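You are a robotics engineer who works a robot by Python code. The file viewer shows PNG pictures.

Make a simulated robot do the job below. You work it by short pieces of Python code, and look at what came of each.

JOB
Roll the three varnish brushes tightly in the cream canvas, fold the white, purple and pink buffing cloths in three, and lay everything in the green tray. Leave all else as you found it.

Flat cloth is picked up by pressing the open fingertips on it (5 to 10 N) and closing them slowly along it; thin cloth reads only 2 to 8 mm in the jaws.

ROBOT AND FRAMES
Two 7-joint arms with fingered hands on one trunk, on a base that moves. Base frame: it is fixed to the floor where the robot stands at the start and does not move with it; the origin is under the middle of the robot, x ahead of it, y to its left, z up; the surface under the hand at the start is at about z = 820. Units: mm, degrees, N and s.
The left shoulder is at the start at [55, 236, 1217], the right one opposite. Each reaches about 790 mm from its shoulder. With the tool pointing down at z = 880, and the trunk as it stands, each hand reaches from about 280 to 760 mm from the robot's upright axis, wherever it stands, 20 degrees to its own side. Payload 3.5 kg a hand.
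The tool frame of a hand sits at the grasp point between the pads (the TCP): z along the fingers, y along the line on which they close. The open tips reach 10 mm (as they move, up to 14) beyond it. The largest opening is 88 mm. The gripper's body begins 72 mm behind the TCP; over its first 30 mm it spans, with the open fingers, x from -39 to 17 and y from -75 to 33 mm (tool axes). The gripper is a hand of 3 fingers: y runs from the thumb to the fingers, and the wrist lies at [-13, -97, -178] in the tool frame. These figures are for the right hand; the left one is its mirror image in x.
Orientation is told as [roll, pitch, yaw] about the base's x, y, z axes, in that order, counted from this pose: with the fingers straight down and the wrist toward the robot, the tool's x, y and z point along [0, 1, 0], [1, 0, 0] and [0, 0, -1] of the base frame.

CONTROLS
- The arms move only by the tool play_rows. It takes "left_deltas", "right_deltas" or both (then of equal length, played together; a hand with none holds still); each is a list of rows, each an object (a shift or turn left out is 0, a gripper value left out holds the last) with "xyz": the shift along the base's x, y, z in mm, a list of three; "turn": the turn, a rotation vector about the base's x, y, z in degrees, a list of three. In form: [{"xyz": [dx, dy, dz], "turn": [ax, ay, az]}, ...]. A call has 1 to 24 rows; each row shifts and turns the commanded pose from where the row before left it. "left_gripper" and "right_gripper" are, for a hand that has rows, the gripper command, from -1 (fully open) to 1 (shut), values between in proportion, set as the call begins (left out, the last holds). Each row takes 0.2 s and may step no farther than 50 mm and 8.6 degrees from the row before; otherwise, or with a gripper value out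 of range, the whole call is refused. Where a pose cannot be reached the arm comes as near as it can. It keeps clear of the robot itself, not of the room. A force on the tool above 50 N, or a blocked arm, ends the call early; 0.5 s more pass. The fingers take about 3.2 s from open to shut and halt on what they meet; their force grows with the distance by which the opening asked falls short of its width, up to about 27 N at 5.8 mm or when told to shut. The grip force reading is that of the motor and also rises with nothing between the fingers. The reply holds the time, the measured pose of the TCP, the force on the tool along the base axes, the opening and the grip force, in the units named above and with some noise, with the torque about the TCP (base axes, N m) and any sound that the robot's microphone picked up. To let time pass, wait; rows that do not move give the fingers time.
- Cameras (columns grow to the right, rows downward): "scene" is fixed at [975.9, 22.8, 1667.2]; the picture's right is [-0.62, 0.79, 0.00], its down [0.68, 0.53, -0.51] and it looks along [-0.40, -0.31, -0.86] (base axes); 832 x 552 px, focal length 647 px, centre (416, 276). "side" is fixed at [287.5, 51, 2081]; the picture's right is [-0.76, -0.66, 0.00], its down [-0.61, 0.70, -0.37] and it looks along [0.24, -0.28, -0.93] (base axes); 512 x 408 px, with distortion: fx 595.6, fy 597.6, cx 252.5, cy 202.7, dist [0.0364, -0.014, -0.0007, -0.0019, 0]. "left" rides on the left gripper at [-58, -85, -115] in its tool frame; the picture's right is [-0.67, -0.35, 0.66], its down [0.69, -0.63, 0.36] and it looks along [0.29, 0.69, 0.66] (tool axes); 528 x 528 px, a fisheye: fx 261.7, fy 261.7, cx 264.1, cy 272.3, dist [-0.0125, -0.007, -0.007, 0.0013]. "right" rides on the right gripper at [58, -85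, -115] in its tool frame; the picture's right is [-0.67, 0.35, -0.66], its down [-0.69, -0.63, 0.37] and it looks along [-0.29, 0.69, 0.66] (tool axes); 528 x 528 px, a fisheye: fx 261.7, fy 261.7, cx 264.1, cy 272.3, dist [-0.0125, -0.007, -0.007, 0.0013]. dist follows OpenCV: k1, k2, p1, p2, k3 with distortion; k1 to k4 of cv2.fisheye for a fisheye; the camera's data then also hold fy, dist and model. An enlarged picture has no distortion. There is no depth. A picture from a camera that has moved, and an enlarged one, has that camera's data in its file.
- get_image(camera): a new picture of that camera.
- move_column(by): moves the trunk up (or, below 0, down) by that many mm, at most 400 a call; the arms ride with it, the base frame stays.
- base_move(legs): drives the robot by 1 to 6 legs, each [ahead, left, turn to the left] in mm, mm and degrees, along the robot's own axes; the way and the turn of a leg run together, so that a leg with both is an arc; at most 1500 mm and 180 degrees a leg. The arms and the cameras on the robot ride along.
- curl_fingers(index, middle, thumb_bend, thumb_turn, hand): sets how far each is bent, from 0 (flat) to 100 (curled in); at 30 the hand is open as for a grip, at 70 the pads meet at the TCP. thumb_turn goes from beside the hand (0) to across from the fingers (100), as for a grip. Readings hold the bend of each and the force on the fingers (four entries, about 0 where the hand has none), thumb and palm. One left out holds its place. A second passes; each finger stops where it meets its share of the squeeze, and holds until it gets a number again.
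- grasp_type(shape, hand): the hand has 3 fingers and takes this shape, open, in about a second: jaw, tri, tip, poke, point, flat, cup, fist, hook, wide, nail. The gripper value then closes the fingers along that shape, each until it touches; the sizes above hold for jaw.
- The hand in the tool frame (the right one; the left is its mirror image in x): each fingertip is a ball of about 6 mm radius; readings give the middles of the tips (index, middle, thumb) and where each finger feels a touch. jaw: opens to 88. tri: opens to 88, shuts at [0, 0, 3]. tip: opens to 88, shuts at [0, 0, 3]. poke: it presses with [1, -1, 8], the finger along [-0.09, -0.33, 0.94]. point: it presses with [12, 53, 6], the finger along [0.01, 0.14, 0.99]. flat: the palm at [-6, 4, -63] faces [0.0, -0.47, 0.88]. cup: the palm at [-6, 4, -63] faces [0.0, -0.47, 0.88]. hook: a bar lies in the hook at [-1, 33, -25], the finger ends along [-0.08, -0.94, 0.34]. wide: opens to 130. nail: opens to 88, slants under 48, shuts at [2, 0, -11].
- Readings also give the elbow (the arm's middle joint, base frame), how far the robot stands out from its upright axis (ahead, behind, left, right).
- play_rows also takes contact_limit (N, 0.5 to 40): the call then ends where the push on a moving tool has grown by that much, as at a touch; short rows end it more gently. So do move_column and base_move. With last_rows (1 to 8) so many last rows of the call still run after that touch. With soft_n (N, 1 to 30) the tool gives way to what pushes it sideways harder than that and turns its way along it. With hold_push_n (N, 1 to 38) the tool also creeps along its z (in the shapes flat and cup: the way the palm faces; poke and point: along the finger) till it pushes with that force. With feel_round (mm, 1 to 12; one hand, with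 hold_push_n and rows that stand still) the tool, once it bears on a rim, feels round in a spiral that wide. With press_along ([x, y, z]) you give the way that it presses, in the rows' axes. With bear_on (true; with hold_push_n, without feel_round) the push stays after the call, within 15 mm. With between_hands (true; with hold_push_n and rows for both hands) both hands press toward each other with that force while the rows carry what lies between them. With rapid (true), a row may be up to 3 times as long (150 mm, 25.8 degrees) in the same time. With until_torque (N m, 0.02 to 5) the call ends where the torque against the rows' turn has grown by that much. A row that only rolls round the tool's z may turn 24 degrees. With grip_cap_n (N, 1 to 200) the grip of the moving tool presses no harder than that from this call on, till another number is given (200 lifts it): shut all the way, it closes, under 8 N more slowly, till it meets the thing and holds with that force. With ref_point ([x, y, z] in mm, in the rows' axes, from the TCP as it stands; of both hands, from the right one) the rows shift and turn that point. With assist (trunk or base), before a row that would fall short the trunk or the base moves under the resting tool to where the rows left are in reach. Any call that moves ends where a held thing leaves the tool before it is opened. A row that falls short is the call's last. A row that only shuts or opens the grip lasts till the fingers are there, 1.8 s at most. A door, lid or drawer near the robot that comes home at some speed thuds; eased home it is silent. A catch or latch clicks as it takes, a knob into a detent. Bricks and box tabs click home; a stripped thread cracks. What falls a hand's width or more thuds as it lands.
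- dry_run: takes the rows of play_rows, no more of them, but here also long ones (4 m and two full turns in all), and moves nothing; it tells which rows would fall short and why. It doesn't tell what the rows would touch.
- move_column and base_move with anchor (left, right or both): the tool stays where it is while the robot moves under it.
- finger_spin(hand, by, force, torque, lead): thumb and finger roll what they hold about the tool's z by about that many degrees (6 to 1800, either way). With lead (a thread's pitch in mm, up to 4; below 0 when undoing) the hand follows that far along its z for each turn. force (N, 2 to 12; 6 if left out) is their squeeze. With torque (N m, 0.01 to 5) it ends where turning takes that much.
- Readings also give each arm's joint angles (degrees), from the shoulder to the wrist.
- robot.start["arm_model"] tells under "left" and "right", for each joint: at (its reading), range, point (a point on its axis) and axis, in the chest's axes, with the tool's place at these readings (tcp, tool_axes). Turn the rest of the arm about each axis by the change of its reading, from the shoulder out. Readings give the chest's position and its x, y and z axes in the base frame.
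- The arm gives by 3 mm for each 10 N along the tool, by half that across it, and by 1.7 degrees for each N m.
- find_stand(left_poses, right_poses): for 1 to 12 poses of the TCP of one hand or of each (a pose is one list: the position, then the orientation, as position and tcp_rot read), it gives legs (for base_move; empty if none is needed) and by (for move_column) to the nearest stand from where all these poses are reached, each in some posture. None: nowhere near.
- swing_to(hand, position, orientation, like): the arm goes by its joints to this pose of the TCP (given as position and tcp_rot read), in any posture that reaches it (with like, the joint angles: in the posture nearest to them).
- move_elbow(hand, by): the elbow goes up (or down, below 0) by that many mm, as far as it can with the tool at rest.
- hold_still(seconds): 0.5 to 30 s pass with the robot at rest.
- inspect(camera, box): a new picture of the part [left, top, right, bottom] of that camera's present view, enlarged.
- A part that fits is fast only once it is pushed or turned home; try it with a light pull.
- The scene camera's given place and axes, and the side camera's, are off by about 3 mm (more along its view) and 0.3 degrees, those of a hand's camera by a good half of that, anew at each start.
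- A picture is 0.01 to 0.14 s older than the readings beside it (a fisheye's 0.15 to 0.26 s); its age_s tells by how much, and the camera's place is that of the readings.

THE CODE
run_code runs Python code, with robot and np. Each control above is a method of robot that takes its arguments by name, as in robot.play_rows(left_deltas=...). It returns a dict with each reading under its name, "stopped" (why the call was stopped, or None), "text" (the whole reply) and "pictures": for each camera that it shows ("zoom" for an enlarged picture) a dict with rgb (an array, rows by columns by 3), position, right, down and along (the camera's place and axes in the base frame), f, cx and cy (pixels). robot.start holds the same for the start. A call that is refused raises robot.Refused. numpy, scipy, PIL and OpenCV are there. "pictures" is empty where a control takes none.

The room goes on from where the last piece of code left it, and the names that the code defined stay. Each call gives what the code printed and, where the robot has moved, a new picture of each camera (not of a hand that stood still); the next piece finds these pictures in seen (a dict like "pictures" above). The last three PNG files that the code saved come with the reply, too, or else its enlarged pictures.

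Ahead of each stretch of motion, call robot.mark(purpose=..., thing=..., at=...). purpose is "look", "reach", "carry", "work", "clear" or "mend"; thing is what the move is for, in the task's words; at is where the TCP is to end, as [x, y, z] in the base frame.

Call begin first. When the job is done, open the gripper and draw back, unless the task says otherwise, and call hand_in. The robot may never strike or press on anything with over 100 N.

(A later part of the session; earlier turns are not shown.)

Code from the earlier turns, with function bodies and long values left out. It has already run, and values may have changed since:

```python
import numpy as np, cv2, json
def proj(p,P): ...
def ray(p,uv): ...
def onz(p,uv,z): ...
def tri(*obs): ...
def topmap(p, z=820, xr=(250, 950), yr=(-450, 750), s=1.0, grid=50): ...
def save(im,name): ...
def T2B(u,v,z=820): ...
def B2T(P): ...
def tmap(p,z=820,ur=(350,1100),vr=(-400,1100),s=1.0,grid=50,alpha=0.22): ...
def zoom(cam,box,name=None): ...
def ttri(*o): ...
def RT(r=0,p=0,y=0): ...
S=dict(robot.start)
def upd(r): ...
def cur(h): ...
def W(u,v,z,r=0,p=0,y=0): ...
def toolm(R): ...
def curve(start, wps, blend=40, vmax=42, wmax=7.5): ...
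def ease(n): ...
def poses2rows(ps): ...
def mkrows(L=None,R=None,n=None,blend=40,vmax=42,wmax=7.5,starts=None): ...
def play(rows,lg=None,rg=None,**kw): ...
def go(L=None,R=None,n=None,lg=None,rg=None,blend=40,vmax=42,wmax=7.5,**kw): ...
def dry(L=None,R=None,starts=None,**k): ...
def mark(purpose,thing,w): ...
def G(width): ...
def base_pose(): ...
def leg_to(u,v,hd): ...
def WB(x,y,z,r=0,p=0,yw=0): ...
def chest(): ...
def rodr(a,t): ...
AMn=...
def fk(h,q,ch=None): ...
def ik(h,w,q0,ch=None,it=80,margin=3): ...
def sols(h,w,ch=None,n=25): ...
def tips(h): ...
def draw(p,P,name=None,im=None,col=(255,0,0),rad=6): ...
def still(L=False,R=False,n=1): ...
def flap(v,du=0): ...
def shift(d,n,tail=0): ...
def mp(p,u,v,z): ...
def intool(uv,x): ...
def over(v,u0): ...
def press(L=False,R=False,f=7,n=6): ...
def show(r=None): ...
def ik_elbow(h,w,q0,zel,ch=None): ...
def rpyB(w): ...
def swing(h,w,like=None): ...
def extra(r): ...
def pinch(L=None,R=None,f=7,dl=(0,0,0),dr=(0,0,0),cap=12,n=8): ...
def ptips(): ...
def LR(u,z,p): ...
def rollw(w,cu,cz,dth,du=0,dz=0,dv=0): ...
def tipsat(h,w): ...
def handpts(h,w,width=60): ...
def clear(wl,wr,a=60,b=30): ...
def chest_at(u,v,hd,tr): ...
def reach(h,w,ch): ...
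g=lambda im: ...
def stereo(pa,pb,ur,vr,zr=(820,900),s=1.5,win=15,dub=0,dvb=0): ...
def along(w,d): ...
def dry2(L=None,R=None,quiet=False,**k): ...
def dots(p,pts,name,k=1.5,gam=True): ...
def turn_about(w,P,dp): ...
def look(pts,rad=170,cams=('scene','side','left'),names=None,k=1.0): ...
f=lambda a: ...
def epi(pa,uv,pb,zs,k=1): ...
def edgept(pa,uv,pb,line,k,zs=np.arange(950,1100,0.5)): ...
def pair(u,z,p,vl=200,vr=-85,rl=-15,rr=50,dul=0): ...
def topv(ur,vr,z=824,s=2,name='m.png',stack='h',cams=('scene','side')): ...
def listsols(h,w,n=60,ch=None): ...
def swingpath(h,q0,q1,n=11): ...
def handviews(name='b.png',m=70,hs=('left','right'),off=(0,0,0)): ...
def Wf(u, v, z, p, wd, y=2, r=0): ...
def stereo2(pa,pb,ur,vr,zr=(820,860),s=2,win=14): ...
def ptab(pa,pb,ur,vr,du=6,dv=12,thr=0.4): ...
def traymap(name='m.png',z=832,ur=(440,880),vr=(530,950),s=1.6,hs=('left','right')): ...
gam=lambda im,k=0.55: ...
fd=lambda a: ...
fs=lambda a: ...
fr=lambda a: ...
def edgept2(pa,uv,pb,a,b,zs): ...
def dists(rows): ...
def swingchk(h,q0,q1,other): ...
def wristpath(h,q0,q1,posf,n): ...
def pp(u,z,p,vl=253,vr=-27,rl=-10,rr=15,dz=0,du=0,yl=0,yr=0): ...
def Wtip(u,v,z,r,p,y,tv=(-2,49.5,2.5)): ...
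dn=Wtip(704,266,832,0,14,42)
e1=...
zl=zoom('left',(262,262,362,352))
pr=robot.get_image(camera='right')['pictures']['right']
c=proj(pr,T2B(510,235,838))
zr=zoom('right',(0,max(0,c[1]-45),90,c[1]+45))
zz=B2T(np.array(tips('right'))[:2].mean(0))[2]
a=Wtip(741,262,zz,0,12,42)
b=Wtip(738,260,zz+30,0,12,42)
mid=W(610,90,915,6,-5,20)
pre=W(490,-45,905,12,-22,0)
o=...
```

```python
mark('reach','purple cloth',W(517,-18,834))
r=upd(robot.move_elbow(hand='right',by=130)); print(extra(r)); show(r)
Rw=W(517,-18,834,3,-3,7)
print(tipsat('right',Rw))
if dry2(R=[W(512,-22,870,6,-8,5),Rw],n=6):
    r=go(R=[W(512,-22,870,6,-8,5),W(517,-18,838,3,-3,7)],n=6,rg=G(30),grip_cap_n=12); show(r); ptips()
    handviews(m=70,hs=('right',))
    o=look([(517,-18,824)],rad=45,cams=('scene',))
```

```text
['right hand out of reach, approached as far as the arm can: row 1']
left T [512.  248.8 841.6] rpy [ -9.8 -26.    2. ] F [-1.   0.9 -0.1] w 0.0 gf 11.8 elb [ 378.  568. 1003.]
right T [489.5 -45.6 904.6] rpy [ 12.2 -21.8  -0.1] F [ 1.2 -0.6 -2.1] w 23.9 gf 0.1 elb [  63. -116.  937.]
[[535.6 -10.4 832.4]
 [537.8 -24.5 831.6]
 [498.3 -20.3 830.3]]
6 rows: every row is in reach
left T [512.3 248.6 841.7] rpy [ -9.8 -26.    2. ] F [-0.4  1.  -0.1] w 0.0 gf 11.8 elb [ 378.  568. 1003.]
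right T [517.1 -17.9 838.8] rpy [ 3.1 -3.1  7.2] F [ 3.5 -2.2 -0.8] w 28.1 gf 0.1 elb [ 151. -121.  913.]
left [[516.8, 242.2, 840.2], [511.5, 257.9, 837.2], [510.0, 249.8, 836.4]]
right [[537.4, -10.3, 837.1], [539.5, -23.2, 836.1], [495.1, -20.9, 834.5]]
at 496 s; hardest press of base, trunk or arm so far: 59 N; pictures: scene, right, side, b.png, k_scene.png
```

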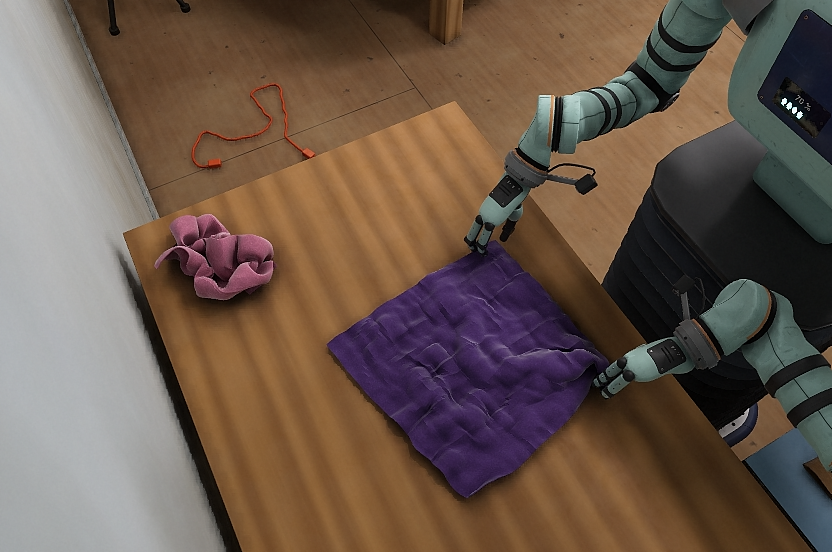

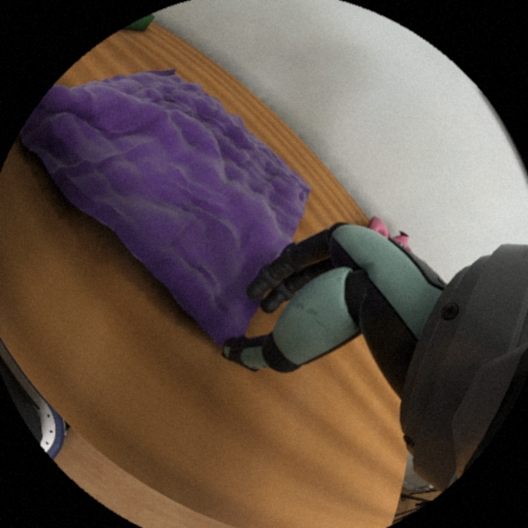

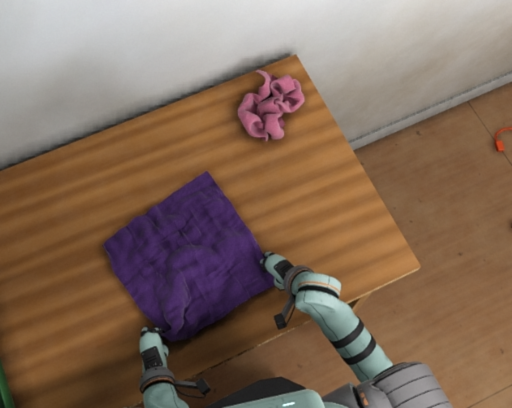

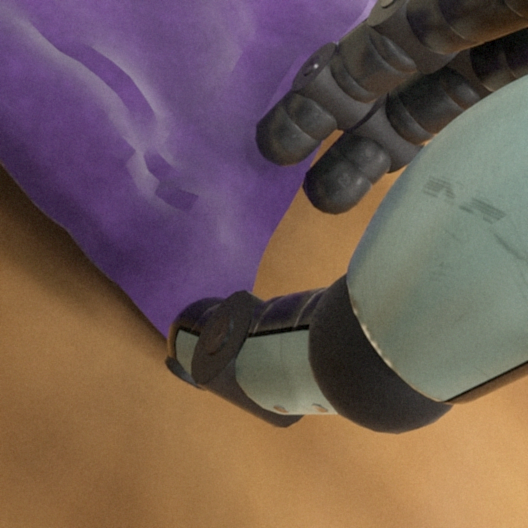

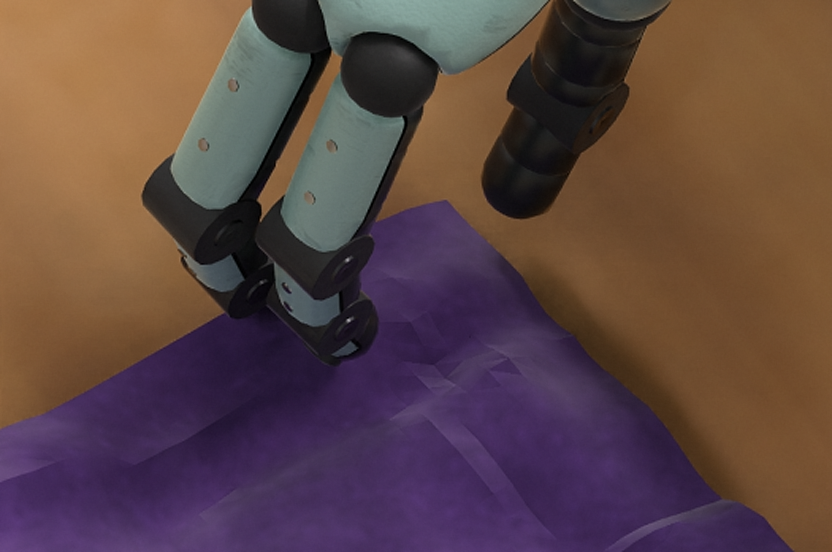

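```python
print({k:S[k] for k in S if 'joint' in k})
mark('reach','purple cloth',W(520,-18,832))
r=go(R=W(517,-17,833,2,-3,7),n=2)
r=press(False,True,f=6,n=4); show(r); ptips()
r=play({'right_deltas':shift(tuple(T2B(5,0.7,0)),5,3)},rg=1,hold_push_n=6); show(r); ptips()
handviews(m=60,hs=('right',))
o=look([(520,-18,824)],rad=45,cams=('scene',))
print({k:S[k] for k in S if 'joint' in k}); print(AMn['right']['rg'])
```

```text
{'left_joint angles': [39.7, 38.0, -89.3, 125.4, 5.7, -110.1, 140.8], 'right_joint angles': [-8.0, 13.8, -9.9, 131.1, 36.1, -90.1, 35.9], "right joints allow a turn about the tool's z of": [30.0, -300.0], "left joints allow a turn about the tool's z of": [240.0, -80.0]}
left T [512.  248.8 841.5] rpy [ -9.8 -26.    2. ] F [-0.   0.8  0. ] w 0.0 gf 11.7 elb [ 378.  568. 1003.]
right T [517.2 -17.2 829.9] rpy [ 2.1 -2.8  6.8] F [ 0.8 -1.7  7.5] w 29.6 gf 0.0 elb [ 151. -119.  912.]
left [[516.5, 242.4, 840.0], [511.2, 258.1, 837.0], [509.7, 250.0, 836.2]]
right [[537.5, -9.9, 828.0], [539.4, -22.8, 827.2], [495.1, -20.1, 825.7]]
left T [512.  248.9 841.7] rpy [ -9.8 -26.    2. ] F [ 0.2  0.7 -0.1] w 0.0 gf 11.2 elb [ 378.  568. 1004.]
right T [522.9 -15.8 829.8] rpy [ 2.  -3.1  6.8] F [2.  1.1 5.9] w 0.0 gf 12.1 elb [ 156. -118.  912.]
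left [[516.5, 242.5, 840.2], [511.2, 258.2, 837.2], [509.6, 250.1, 836.4]]
right [[523.8, -9.7, 827.7], [526.0, -25.6, 827.0], [514.0, -17.7, 826.2]]
{'left_joint angles': [39.7, 38.0, -89.3, 125.3, 5.7, -110.0, 140.8], 'right_joint angles': [-7.3, 13.3, -11.0, 128.7, 33.2, -88.3, 35.6], "right joints allow a turn about the tool's z of": [30.0, -300.0], "left joints allow a turn about the tool's z of": [240.0, -80.0]}
[[ -66.  170.]
 [ -23.  147.]
 [-147.  147.]
 [   2.  144.]
 [-164.  164.]
 [-164.  164.]
 [-172.  172.]]
at 500 s; hardest press of base, trunk or arm so far: 59 N; pictures: scene, right, side, b.png, k_scene.png
```

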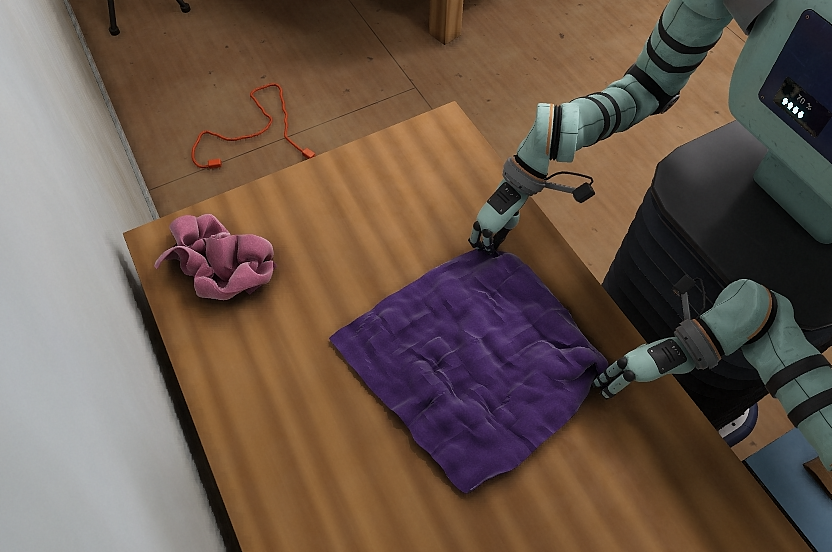

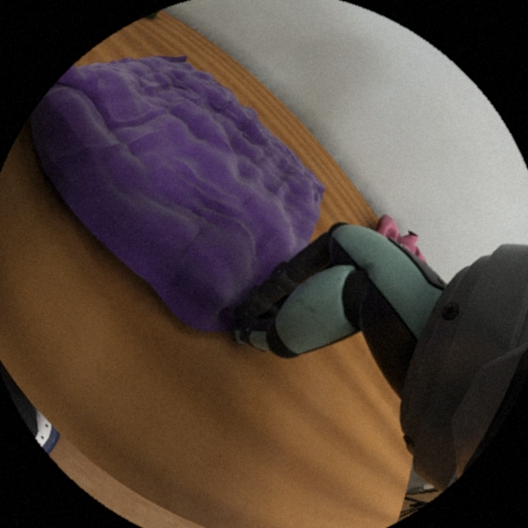

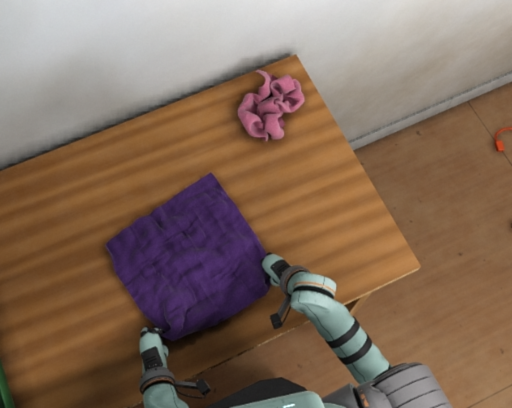

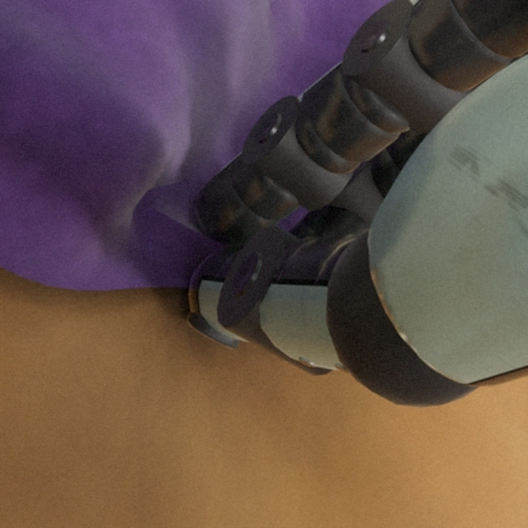

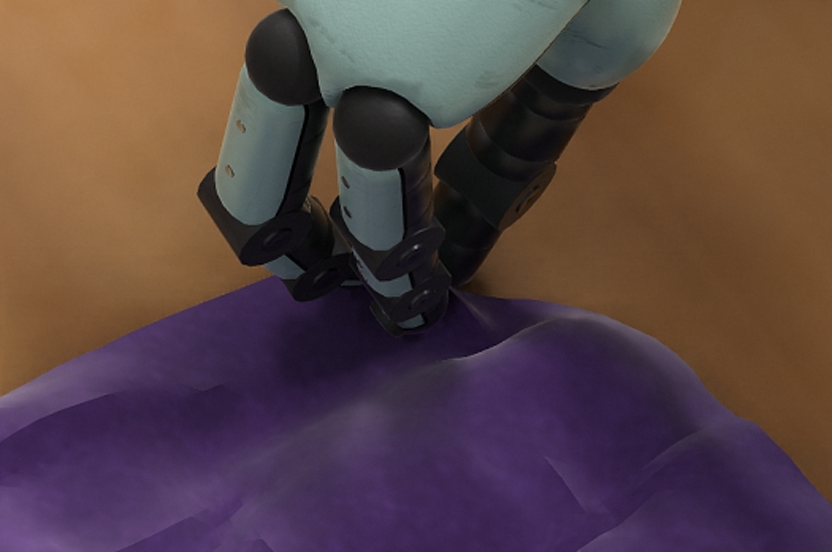

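```python
CA=np.radians(8)
def C(a,b,z,r=0,p=0,y=0,ca=None):
    ca=CA if ca is None else ca
    return W(a*np.cos(ca)-b*np.sin(ca),a*np.sin(ca)+b*np.cos(ca),z,r,p,y+np.degrees(ca))
def toC(u,v,ca=None):
    ca=CA if ca is None else ca
    return np.array([u*np.cos(ca)+v*np.sin(ca),-u*np.sin(ca)+v*np.cos(ca)]).round(1)
L=[C(575,177,895,-10,-18,0),C(675,178,972,-10,-2,2)]
R=[C(560,-90,890,8,-8,0),C(688,-91,992,10,0,0)]
mark('work','purple cloth',L[-1])
if dry2(L,R,n=12):
    r=go(L,R,n=12); show(r)
    o=topv((600,880),(-70,330),z=824,s=2)
    pl=robot.get_image(camera='left')['pictures']['left']; pr=robot.get_image(camera='right')['pictures']['right']
    save(np.hstack([g(pl['rgb']),g(pr['rgb'])]),'c.png')
```

```text
12 rows: every row is in reach
left T [644.2 269.8 971.9] rpy [-9.9 -2.1 10.2] F [ 0.1 -0.4  0.1] w 0.0 gf 12.4 elb [ 448.  562. 1084.]
right T [694.    5.2 988.9] rpy [9.7 0.  8.2] F [ 1.1  1.8 -0.8] w 0.0 gf 11.7 elb [ 392. -102.  975.]
at 503 s; hardest press of base, trunk or arm so far: 59 N; pictures: scene, right, left, side, m.png, c.png
```

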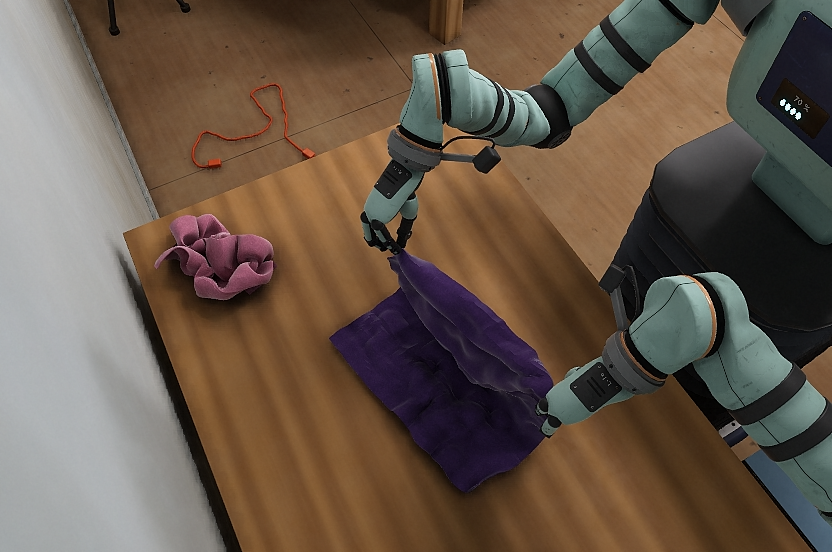

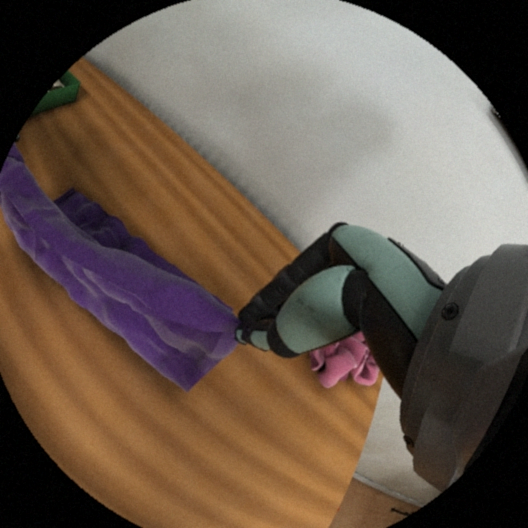

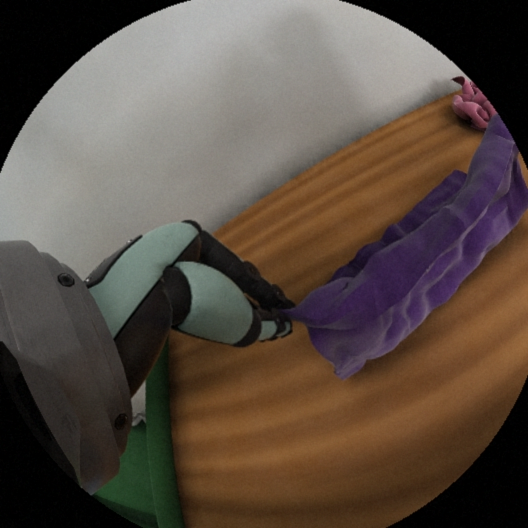

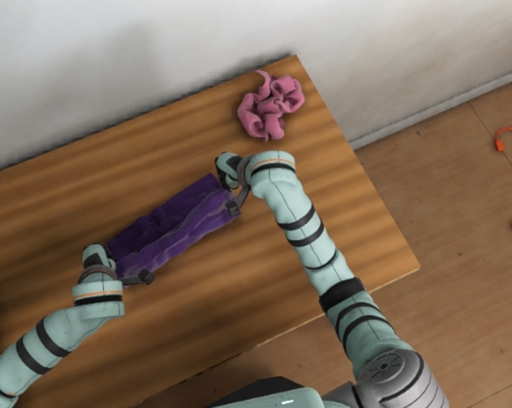

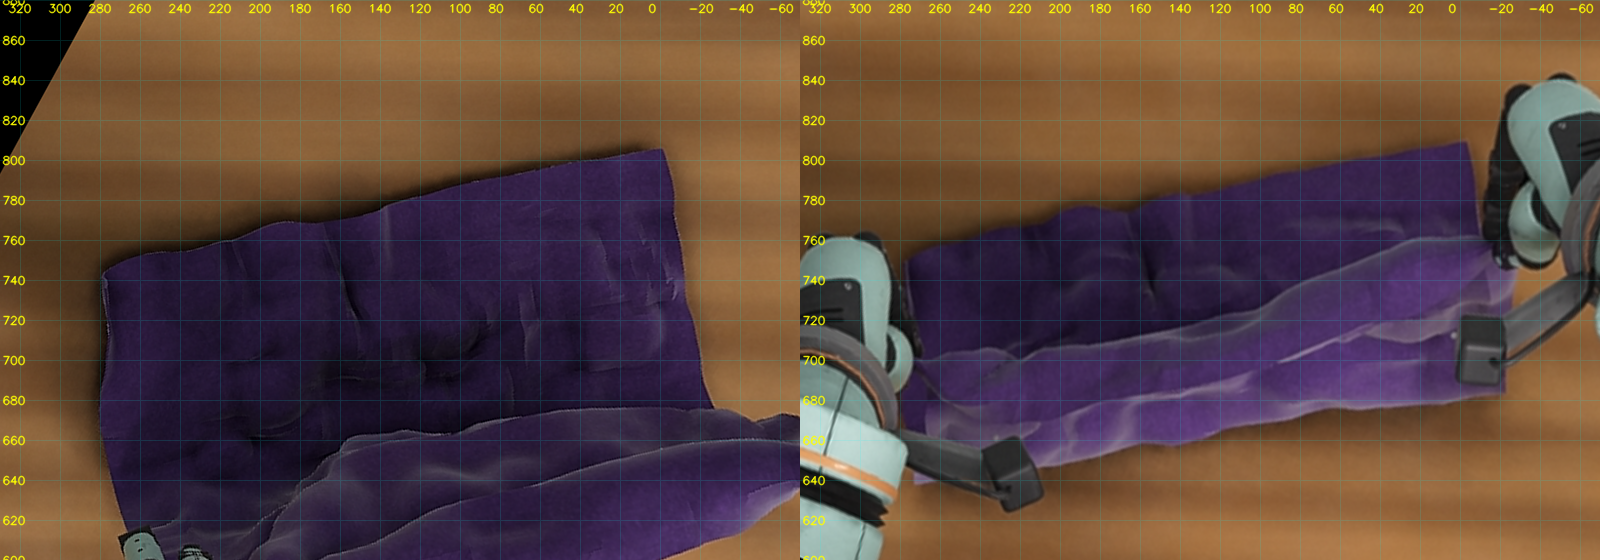

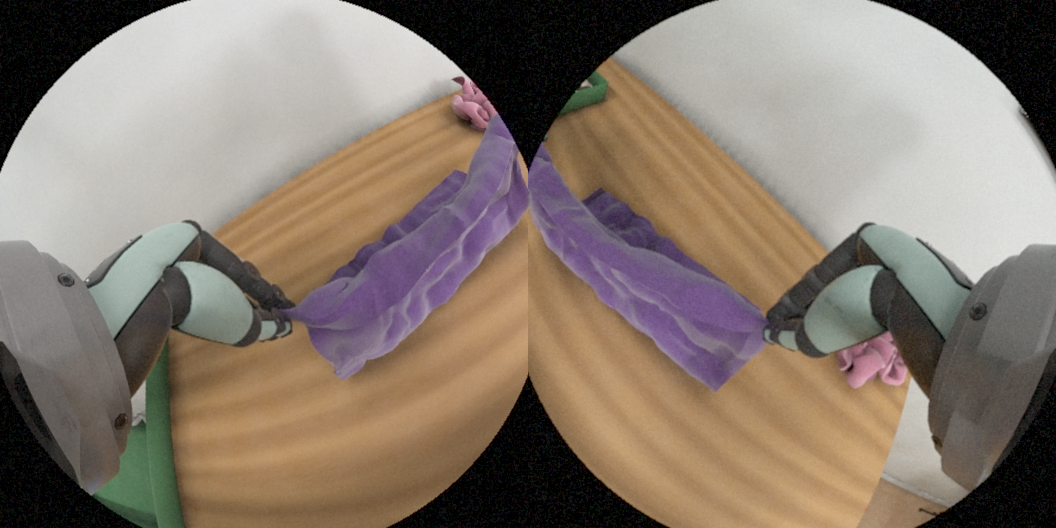

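```python
L=[C(738,175,980,-10,8,2),C(788,173,953,-10,14,2)]
R=[C(760,-95,1002,10,8,0),C(817,-97,972,10,14,0)]
mark('work','purple cloth',L[-1])
if dry2(L,R,n=9):
    r=go(L,R,n=9); show(r)
    o=topv((600,880),(-70,330),z=824,s=2)
    pl=robot.get_image(camera='left')['pictures']['left']; pr=robot.get_image(camera='right')['pictures']['right']
    save(np.hstack([g(pl['rgb']),g(pr['rgb'])]),'c.png')
```

```text
9 rows: every row is in reach
left T [756.2 281.5 953.3] rpy [-10.2  14.    9.6] F [ 0.  -1.8 -0.2] w 0.0 gf 12.0 elb [ 483.  509. 1109.]
right T [822.4  18.1 972.5] rpy [10.1 13.8  8.1] F [ 3.3  0.4 -1.7] w 0.0 gf 11.8 elb [ 493.  -69. 1106.]
at 506 s; hardest press of base, trunk or arm so far: 59 N; pictures: scene, right, left, side, m.png, c.png
```

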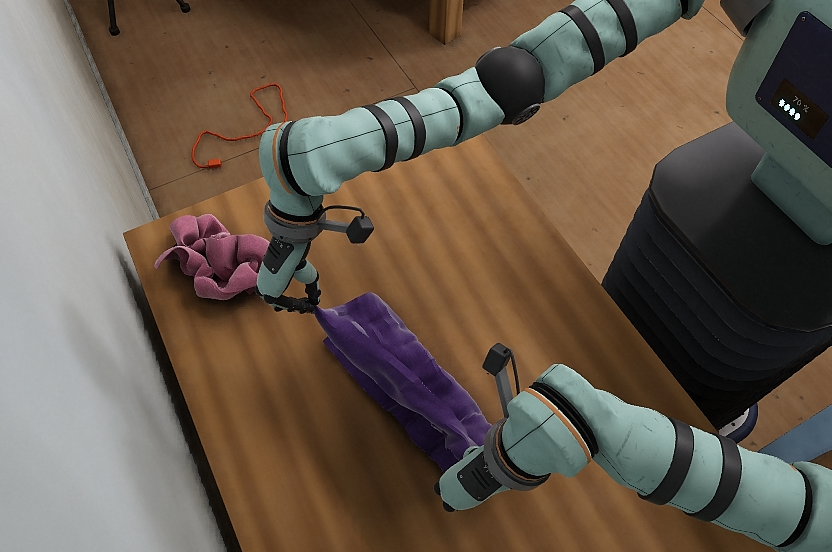

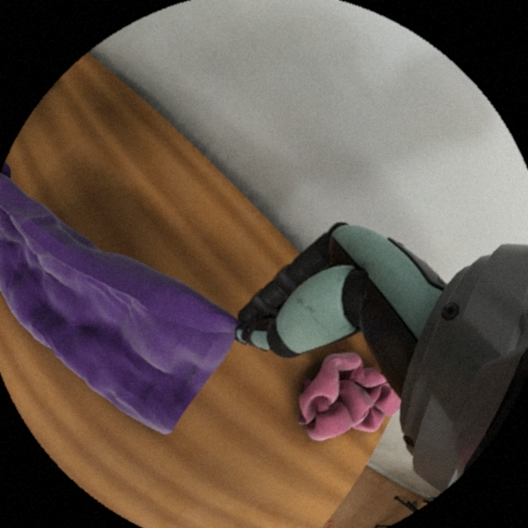

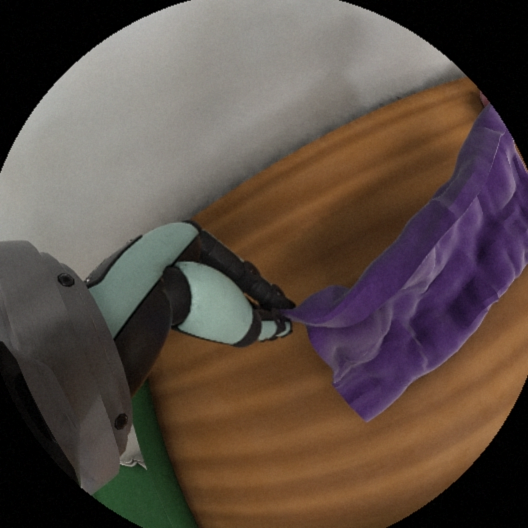

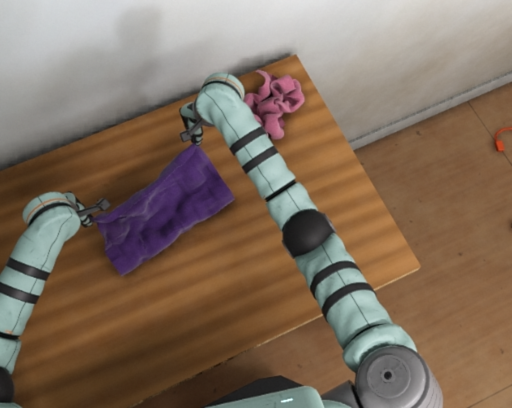

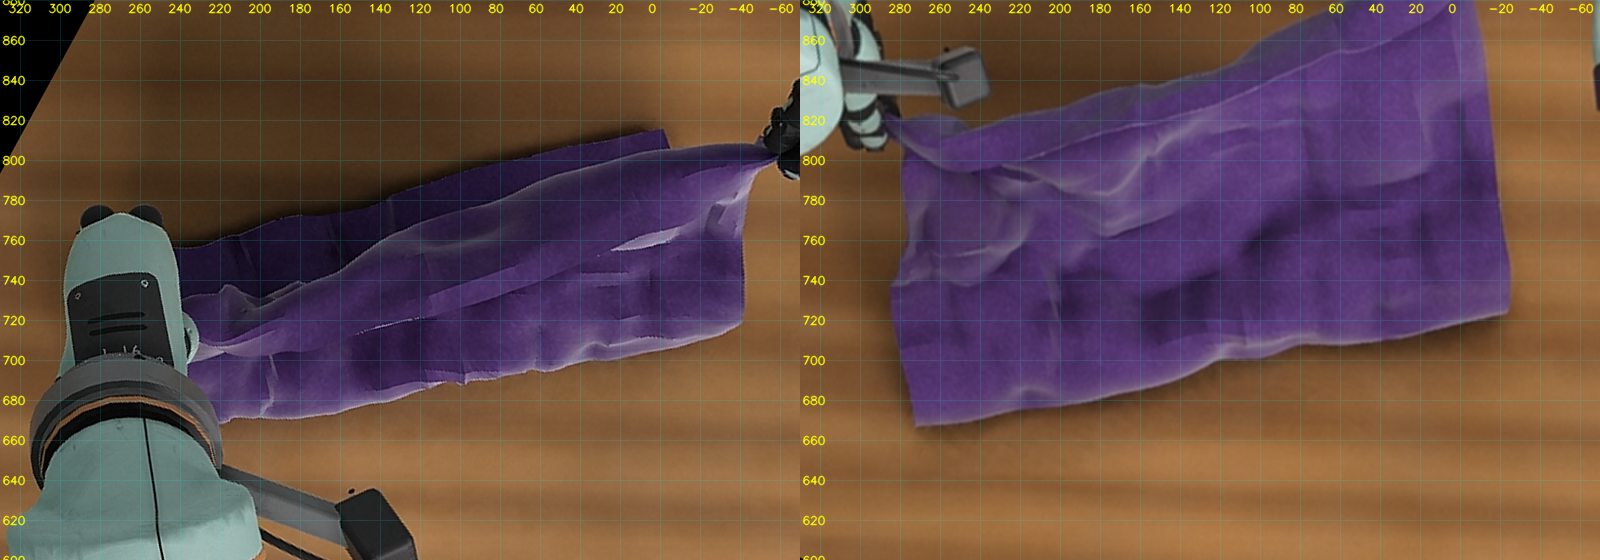

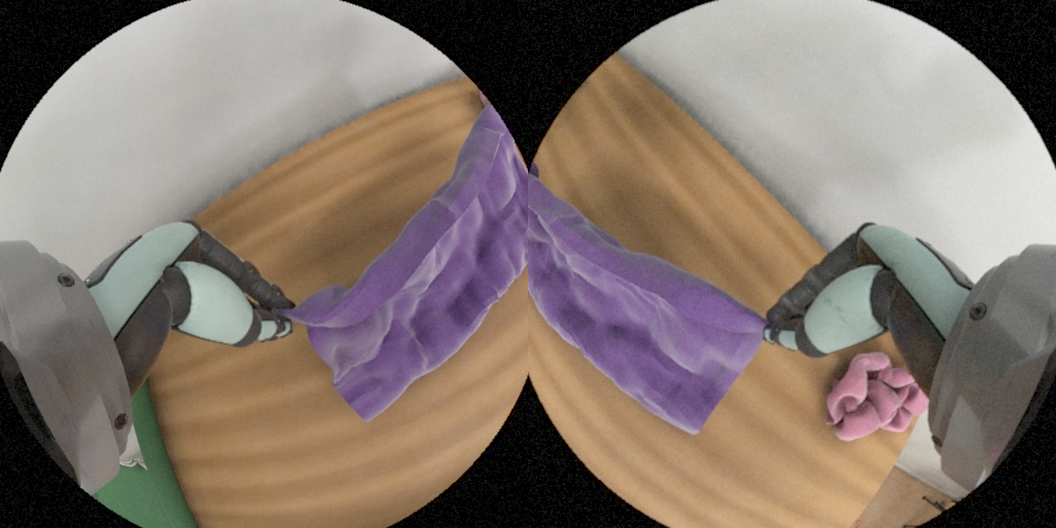

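```python
L=[C(803,172,915,-10,10,2),C(790,171,892,-10,0,2),C(748,170,876,-10,-14,2)]
R=[C(832,-99,928,10,10,0),C(815,-100,903,10,0,0),C(765,-101,884,10,-14,0)]
mark('work','purple cloth',L[-1])
if dry2(L,R,n=11):
    r=go(L,R,n=11,blend=15); show(r)
    o=topv((620,880),(-70,330),z=824,s=2)
    pl=robot.get_image(camera='left')['pictures']['left']; pr=robot.get_image(camera='right')['pictures']['right']
    save(np.hstack([g(pl['rgb']),g(pr['rgb'])]),'c.png')
```

```text
11 rows: every row is in reach
left T [715.8 272.3 876.2] rpy [-10.3 -13.8  10.4] F [ 1.3  1.1 -0.1] w 0.0 gf 12.0 elb [ 423.  537. 1029.]
right T [771.5   6.4 883.4] rpy [ 10.2 -13.4   7.6] F [ 2.3  0.  -2.3] w 0.0 gf 11.6 elb [ 369. -116.  962.]
at 509 s; hardest press of base, trunk or arm so far: 59 N; pictures: scene, right, left, side, m.png, c.png
```

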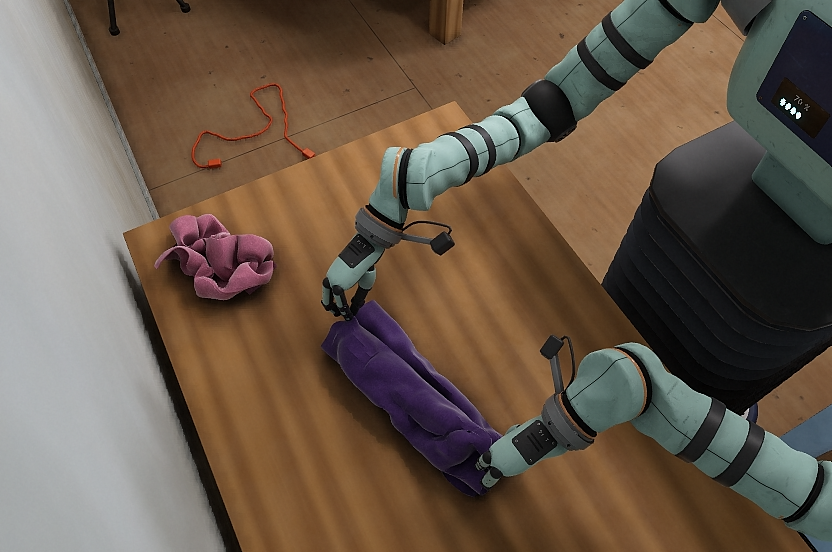

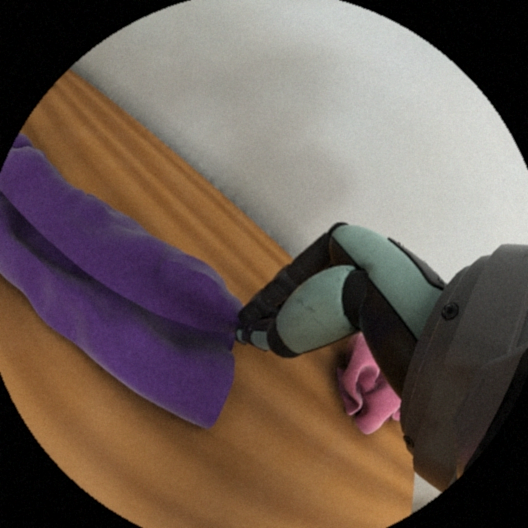

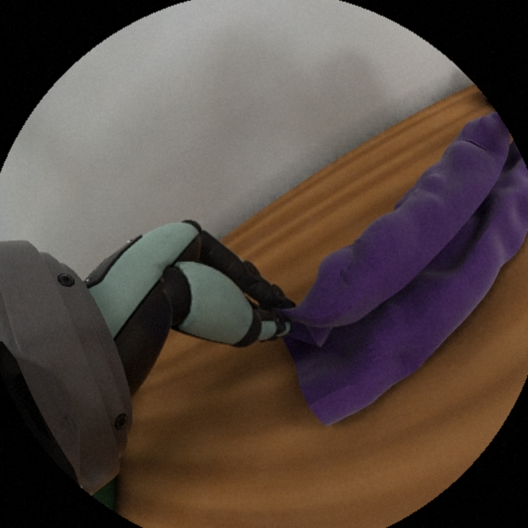

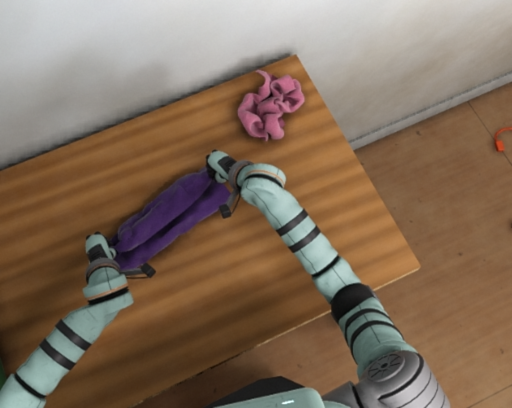

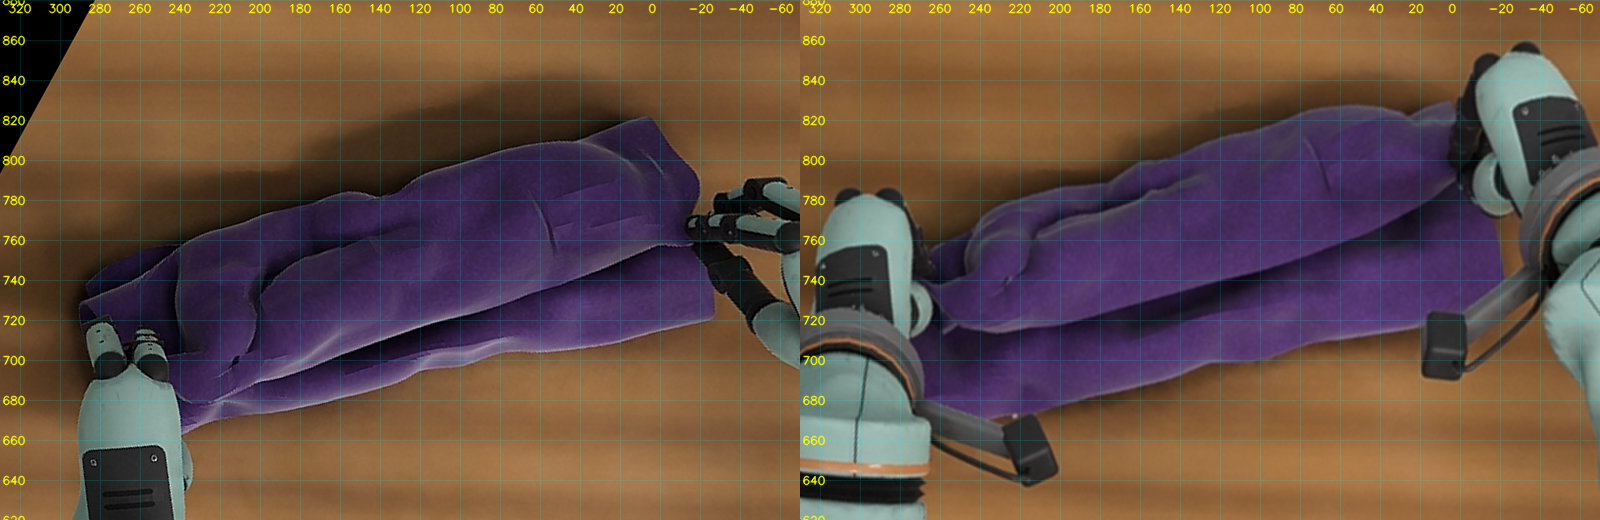

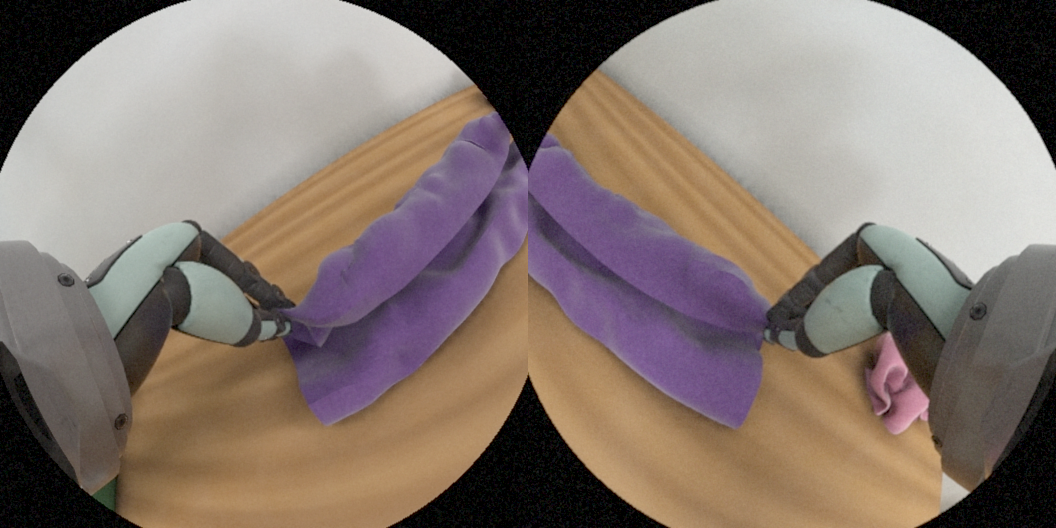

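```python
Lw=C(731,174,848,-8,-24,4); Rw=C(722,-103,848,8,-24,0)
mark('work','purple cloth',Lw)
if dry2(Lw,Rw,n=6):
    r=go(Lw,Rw,n=6); show(r)
    o=topv((620,880),(-70,330),z=828,s=2)
    handviews(m=130)
```

```text
6 rows: every row is in reach
left T [699.7 273.9 847.7] rpy [ -7.7 -23.9  11.8] F [-1.5 -0.   0.3] w 0.0 gf 12.3 elb [ 402.  530. 1003.]
right T [729.4  -1.8 848.4] rpy [  8.  -24.3   8.1] F [ 1.9  0.1 -3. ] w 0.0 gf 12.1 elb [ 298. -126.  928.]
at 511 s; hardest press of base, trunk or arm so far: 59 N; pictures: scene, right, left, side, m.png, b.png
```

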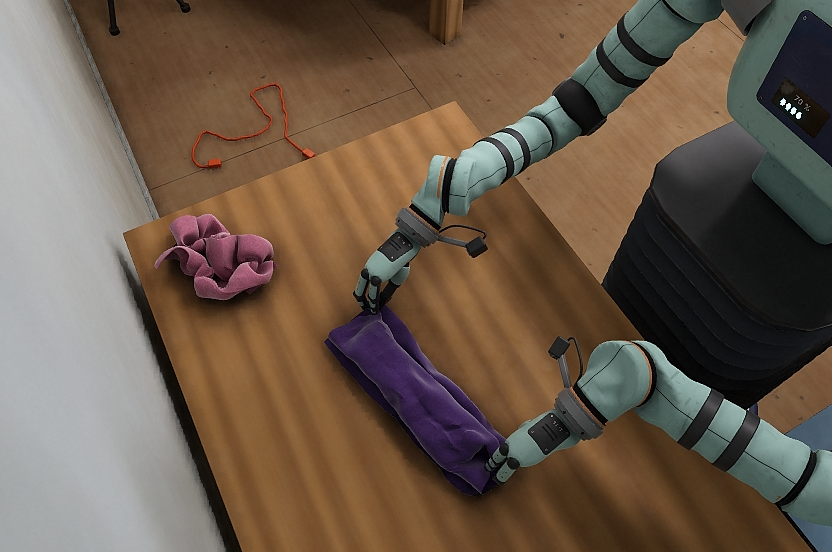

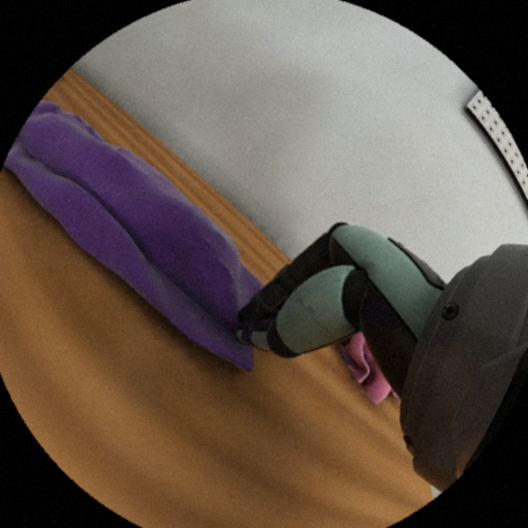

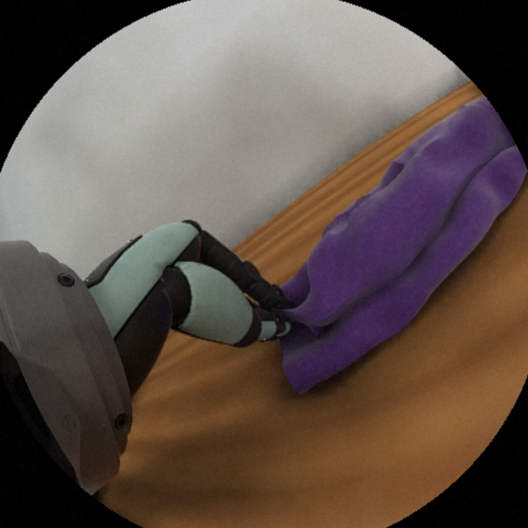

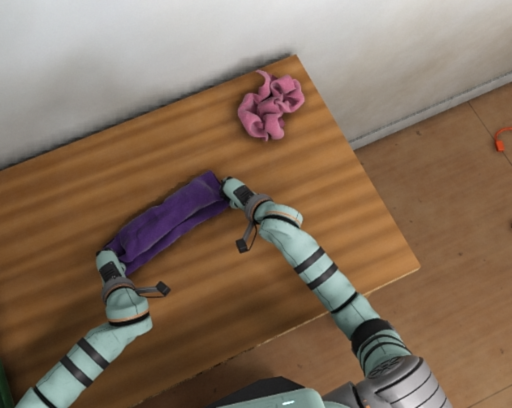

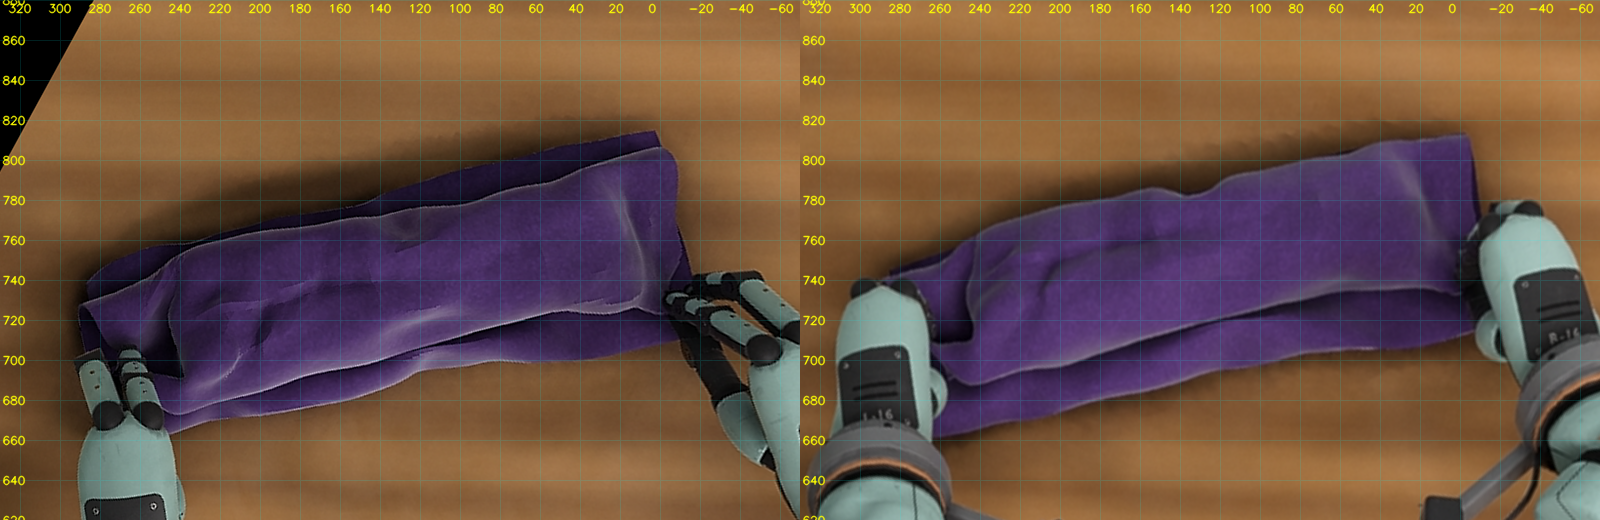

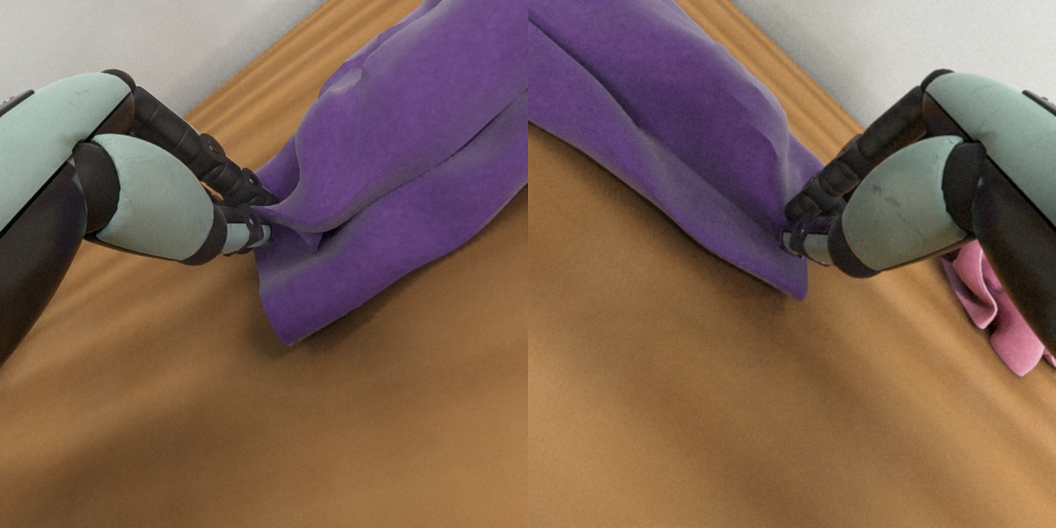

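```python
L=[C(722,174,852,-8,-24,4),C(712,172,862,-6,-20,4),C(700,150,885,0,-12,4)]
R=[C(713,-103,852,8,-24,0),C(703,-102,862,8,-20,0),C(704,-85,885,6,-12,2)]
mark('clear','purple cloth',L[-1])
if dry2(L,R,n=10):
    r=go(L[0],R[0],n=5,lg=G(40),rg=G(40))
    r=go(L[1:],R[1:],n=6,blend=8); show(r)
    o=topv((620,880),(-70,330),z=828,s=2)
    hv=handviews(m=150)
```

```text
10 rows: every row is in reach
left T [672.1 245.6 884.8] rpy [ -0.1 -12.1  11.8] F [-0.6  1.4  0.8] w 39.7 gf 0.0 elb [413. 487. 996.]
right T [708.7  13.6 885.4] rpy [  5.8 -11.8  10.2] F [ 3.2 -0.5 -1.2] w 38.9 gf 0.0 elb [ 326. -117.  937.]
at 514 s; hardest press of base, trunk or arm so far: 59 N; pictures: scene, right, left, side, m.png, b.png
```

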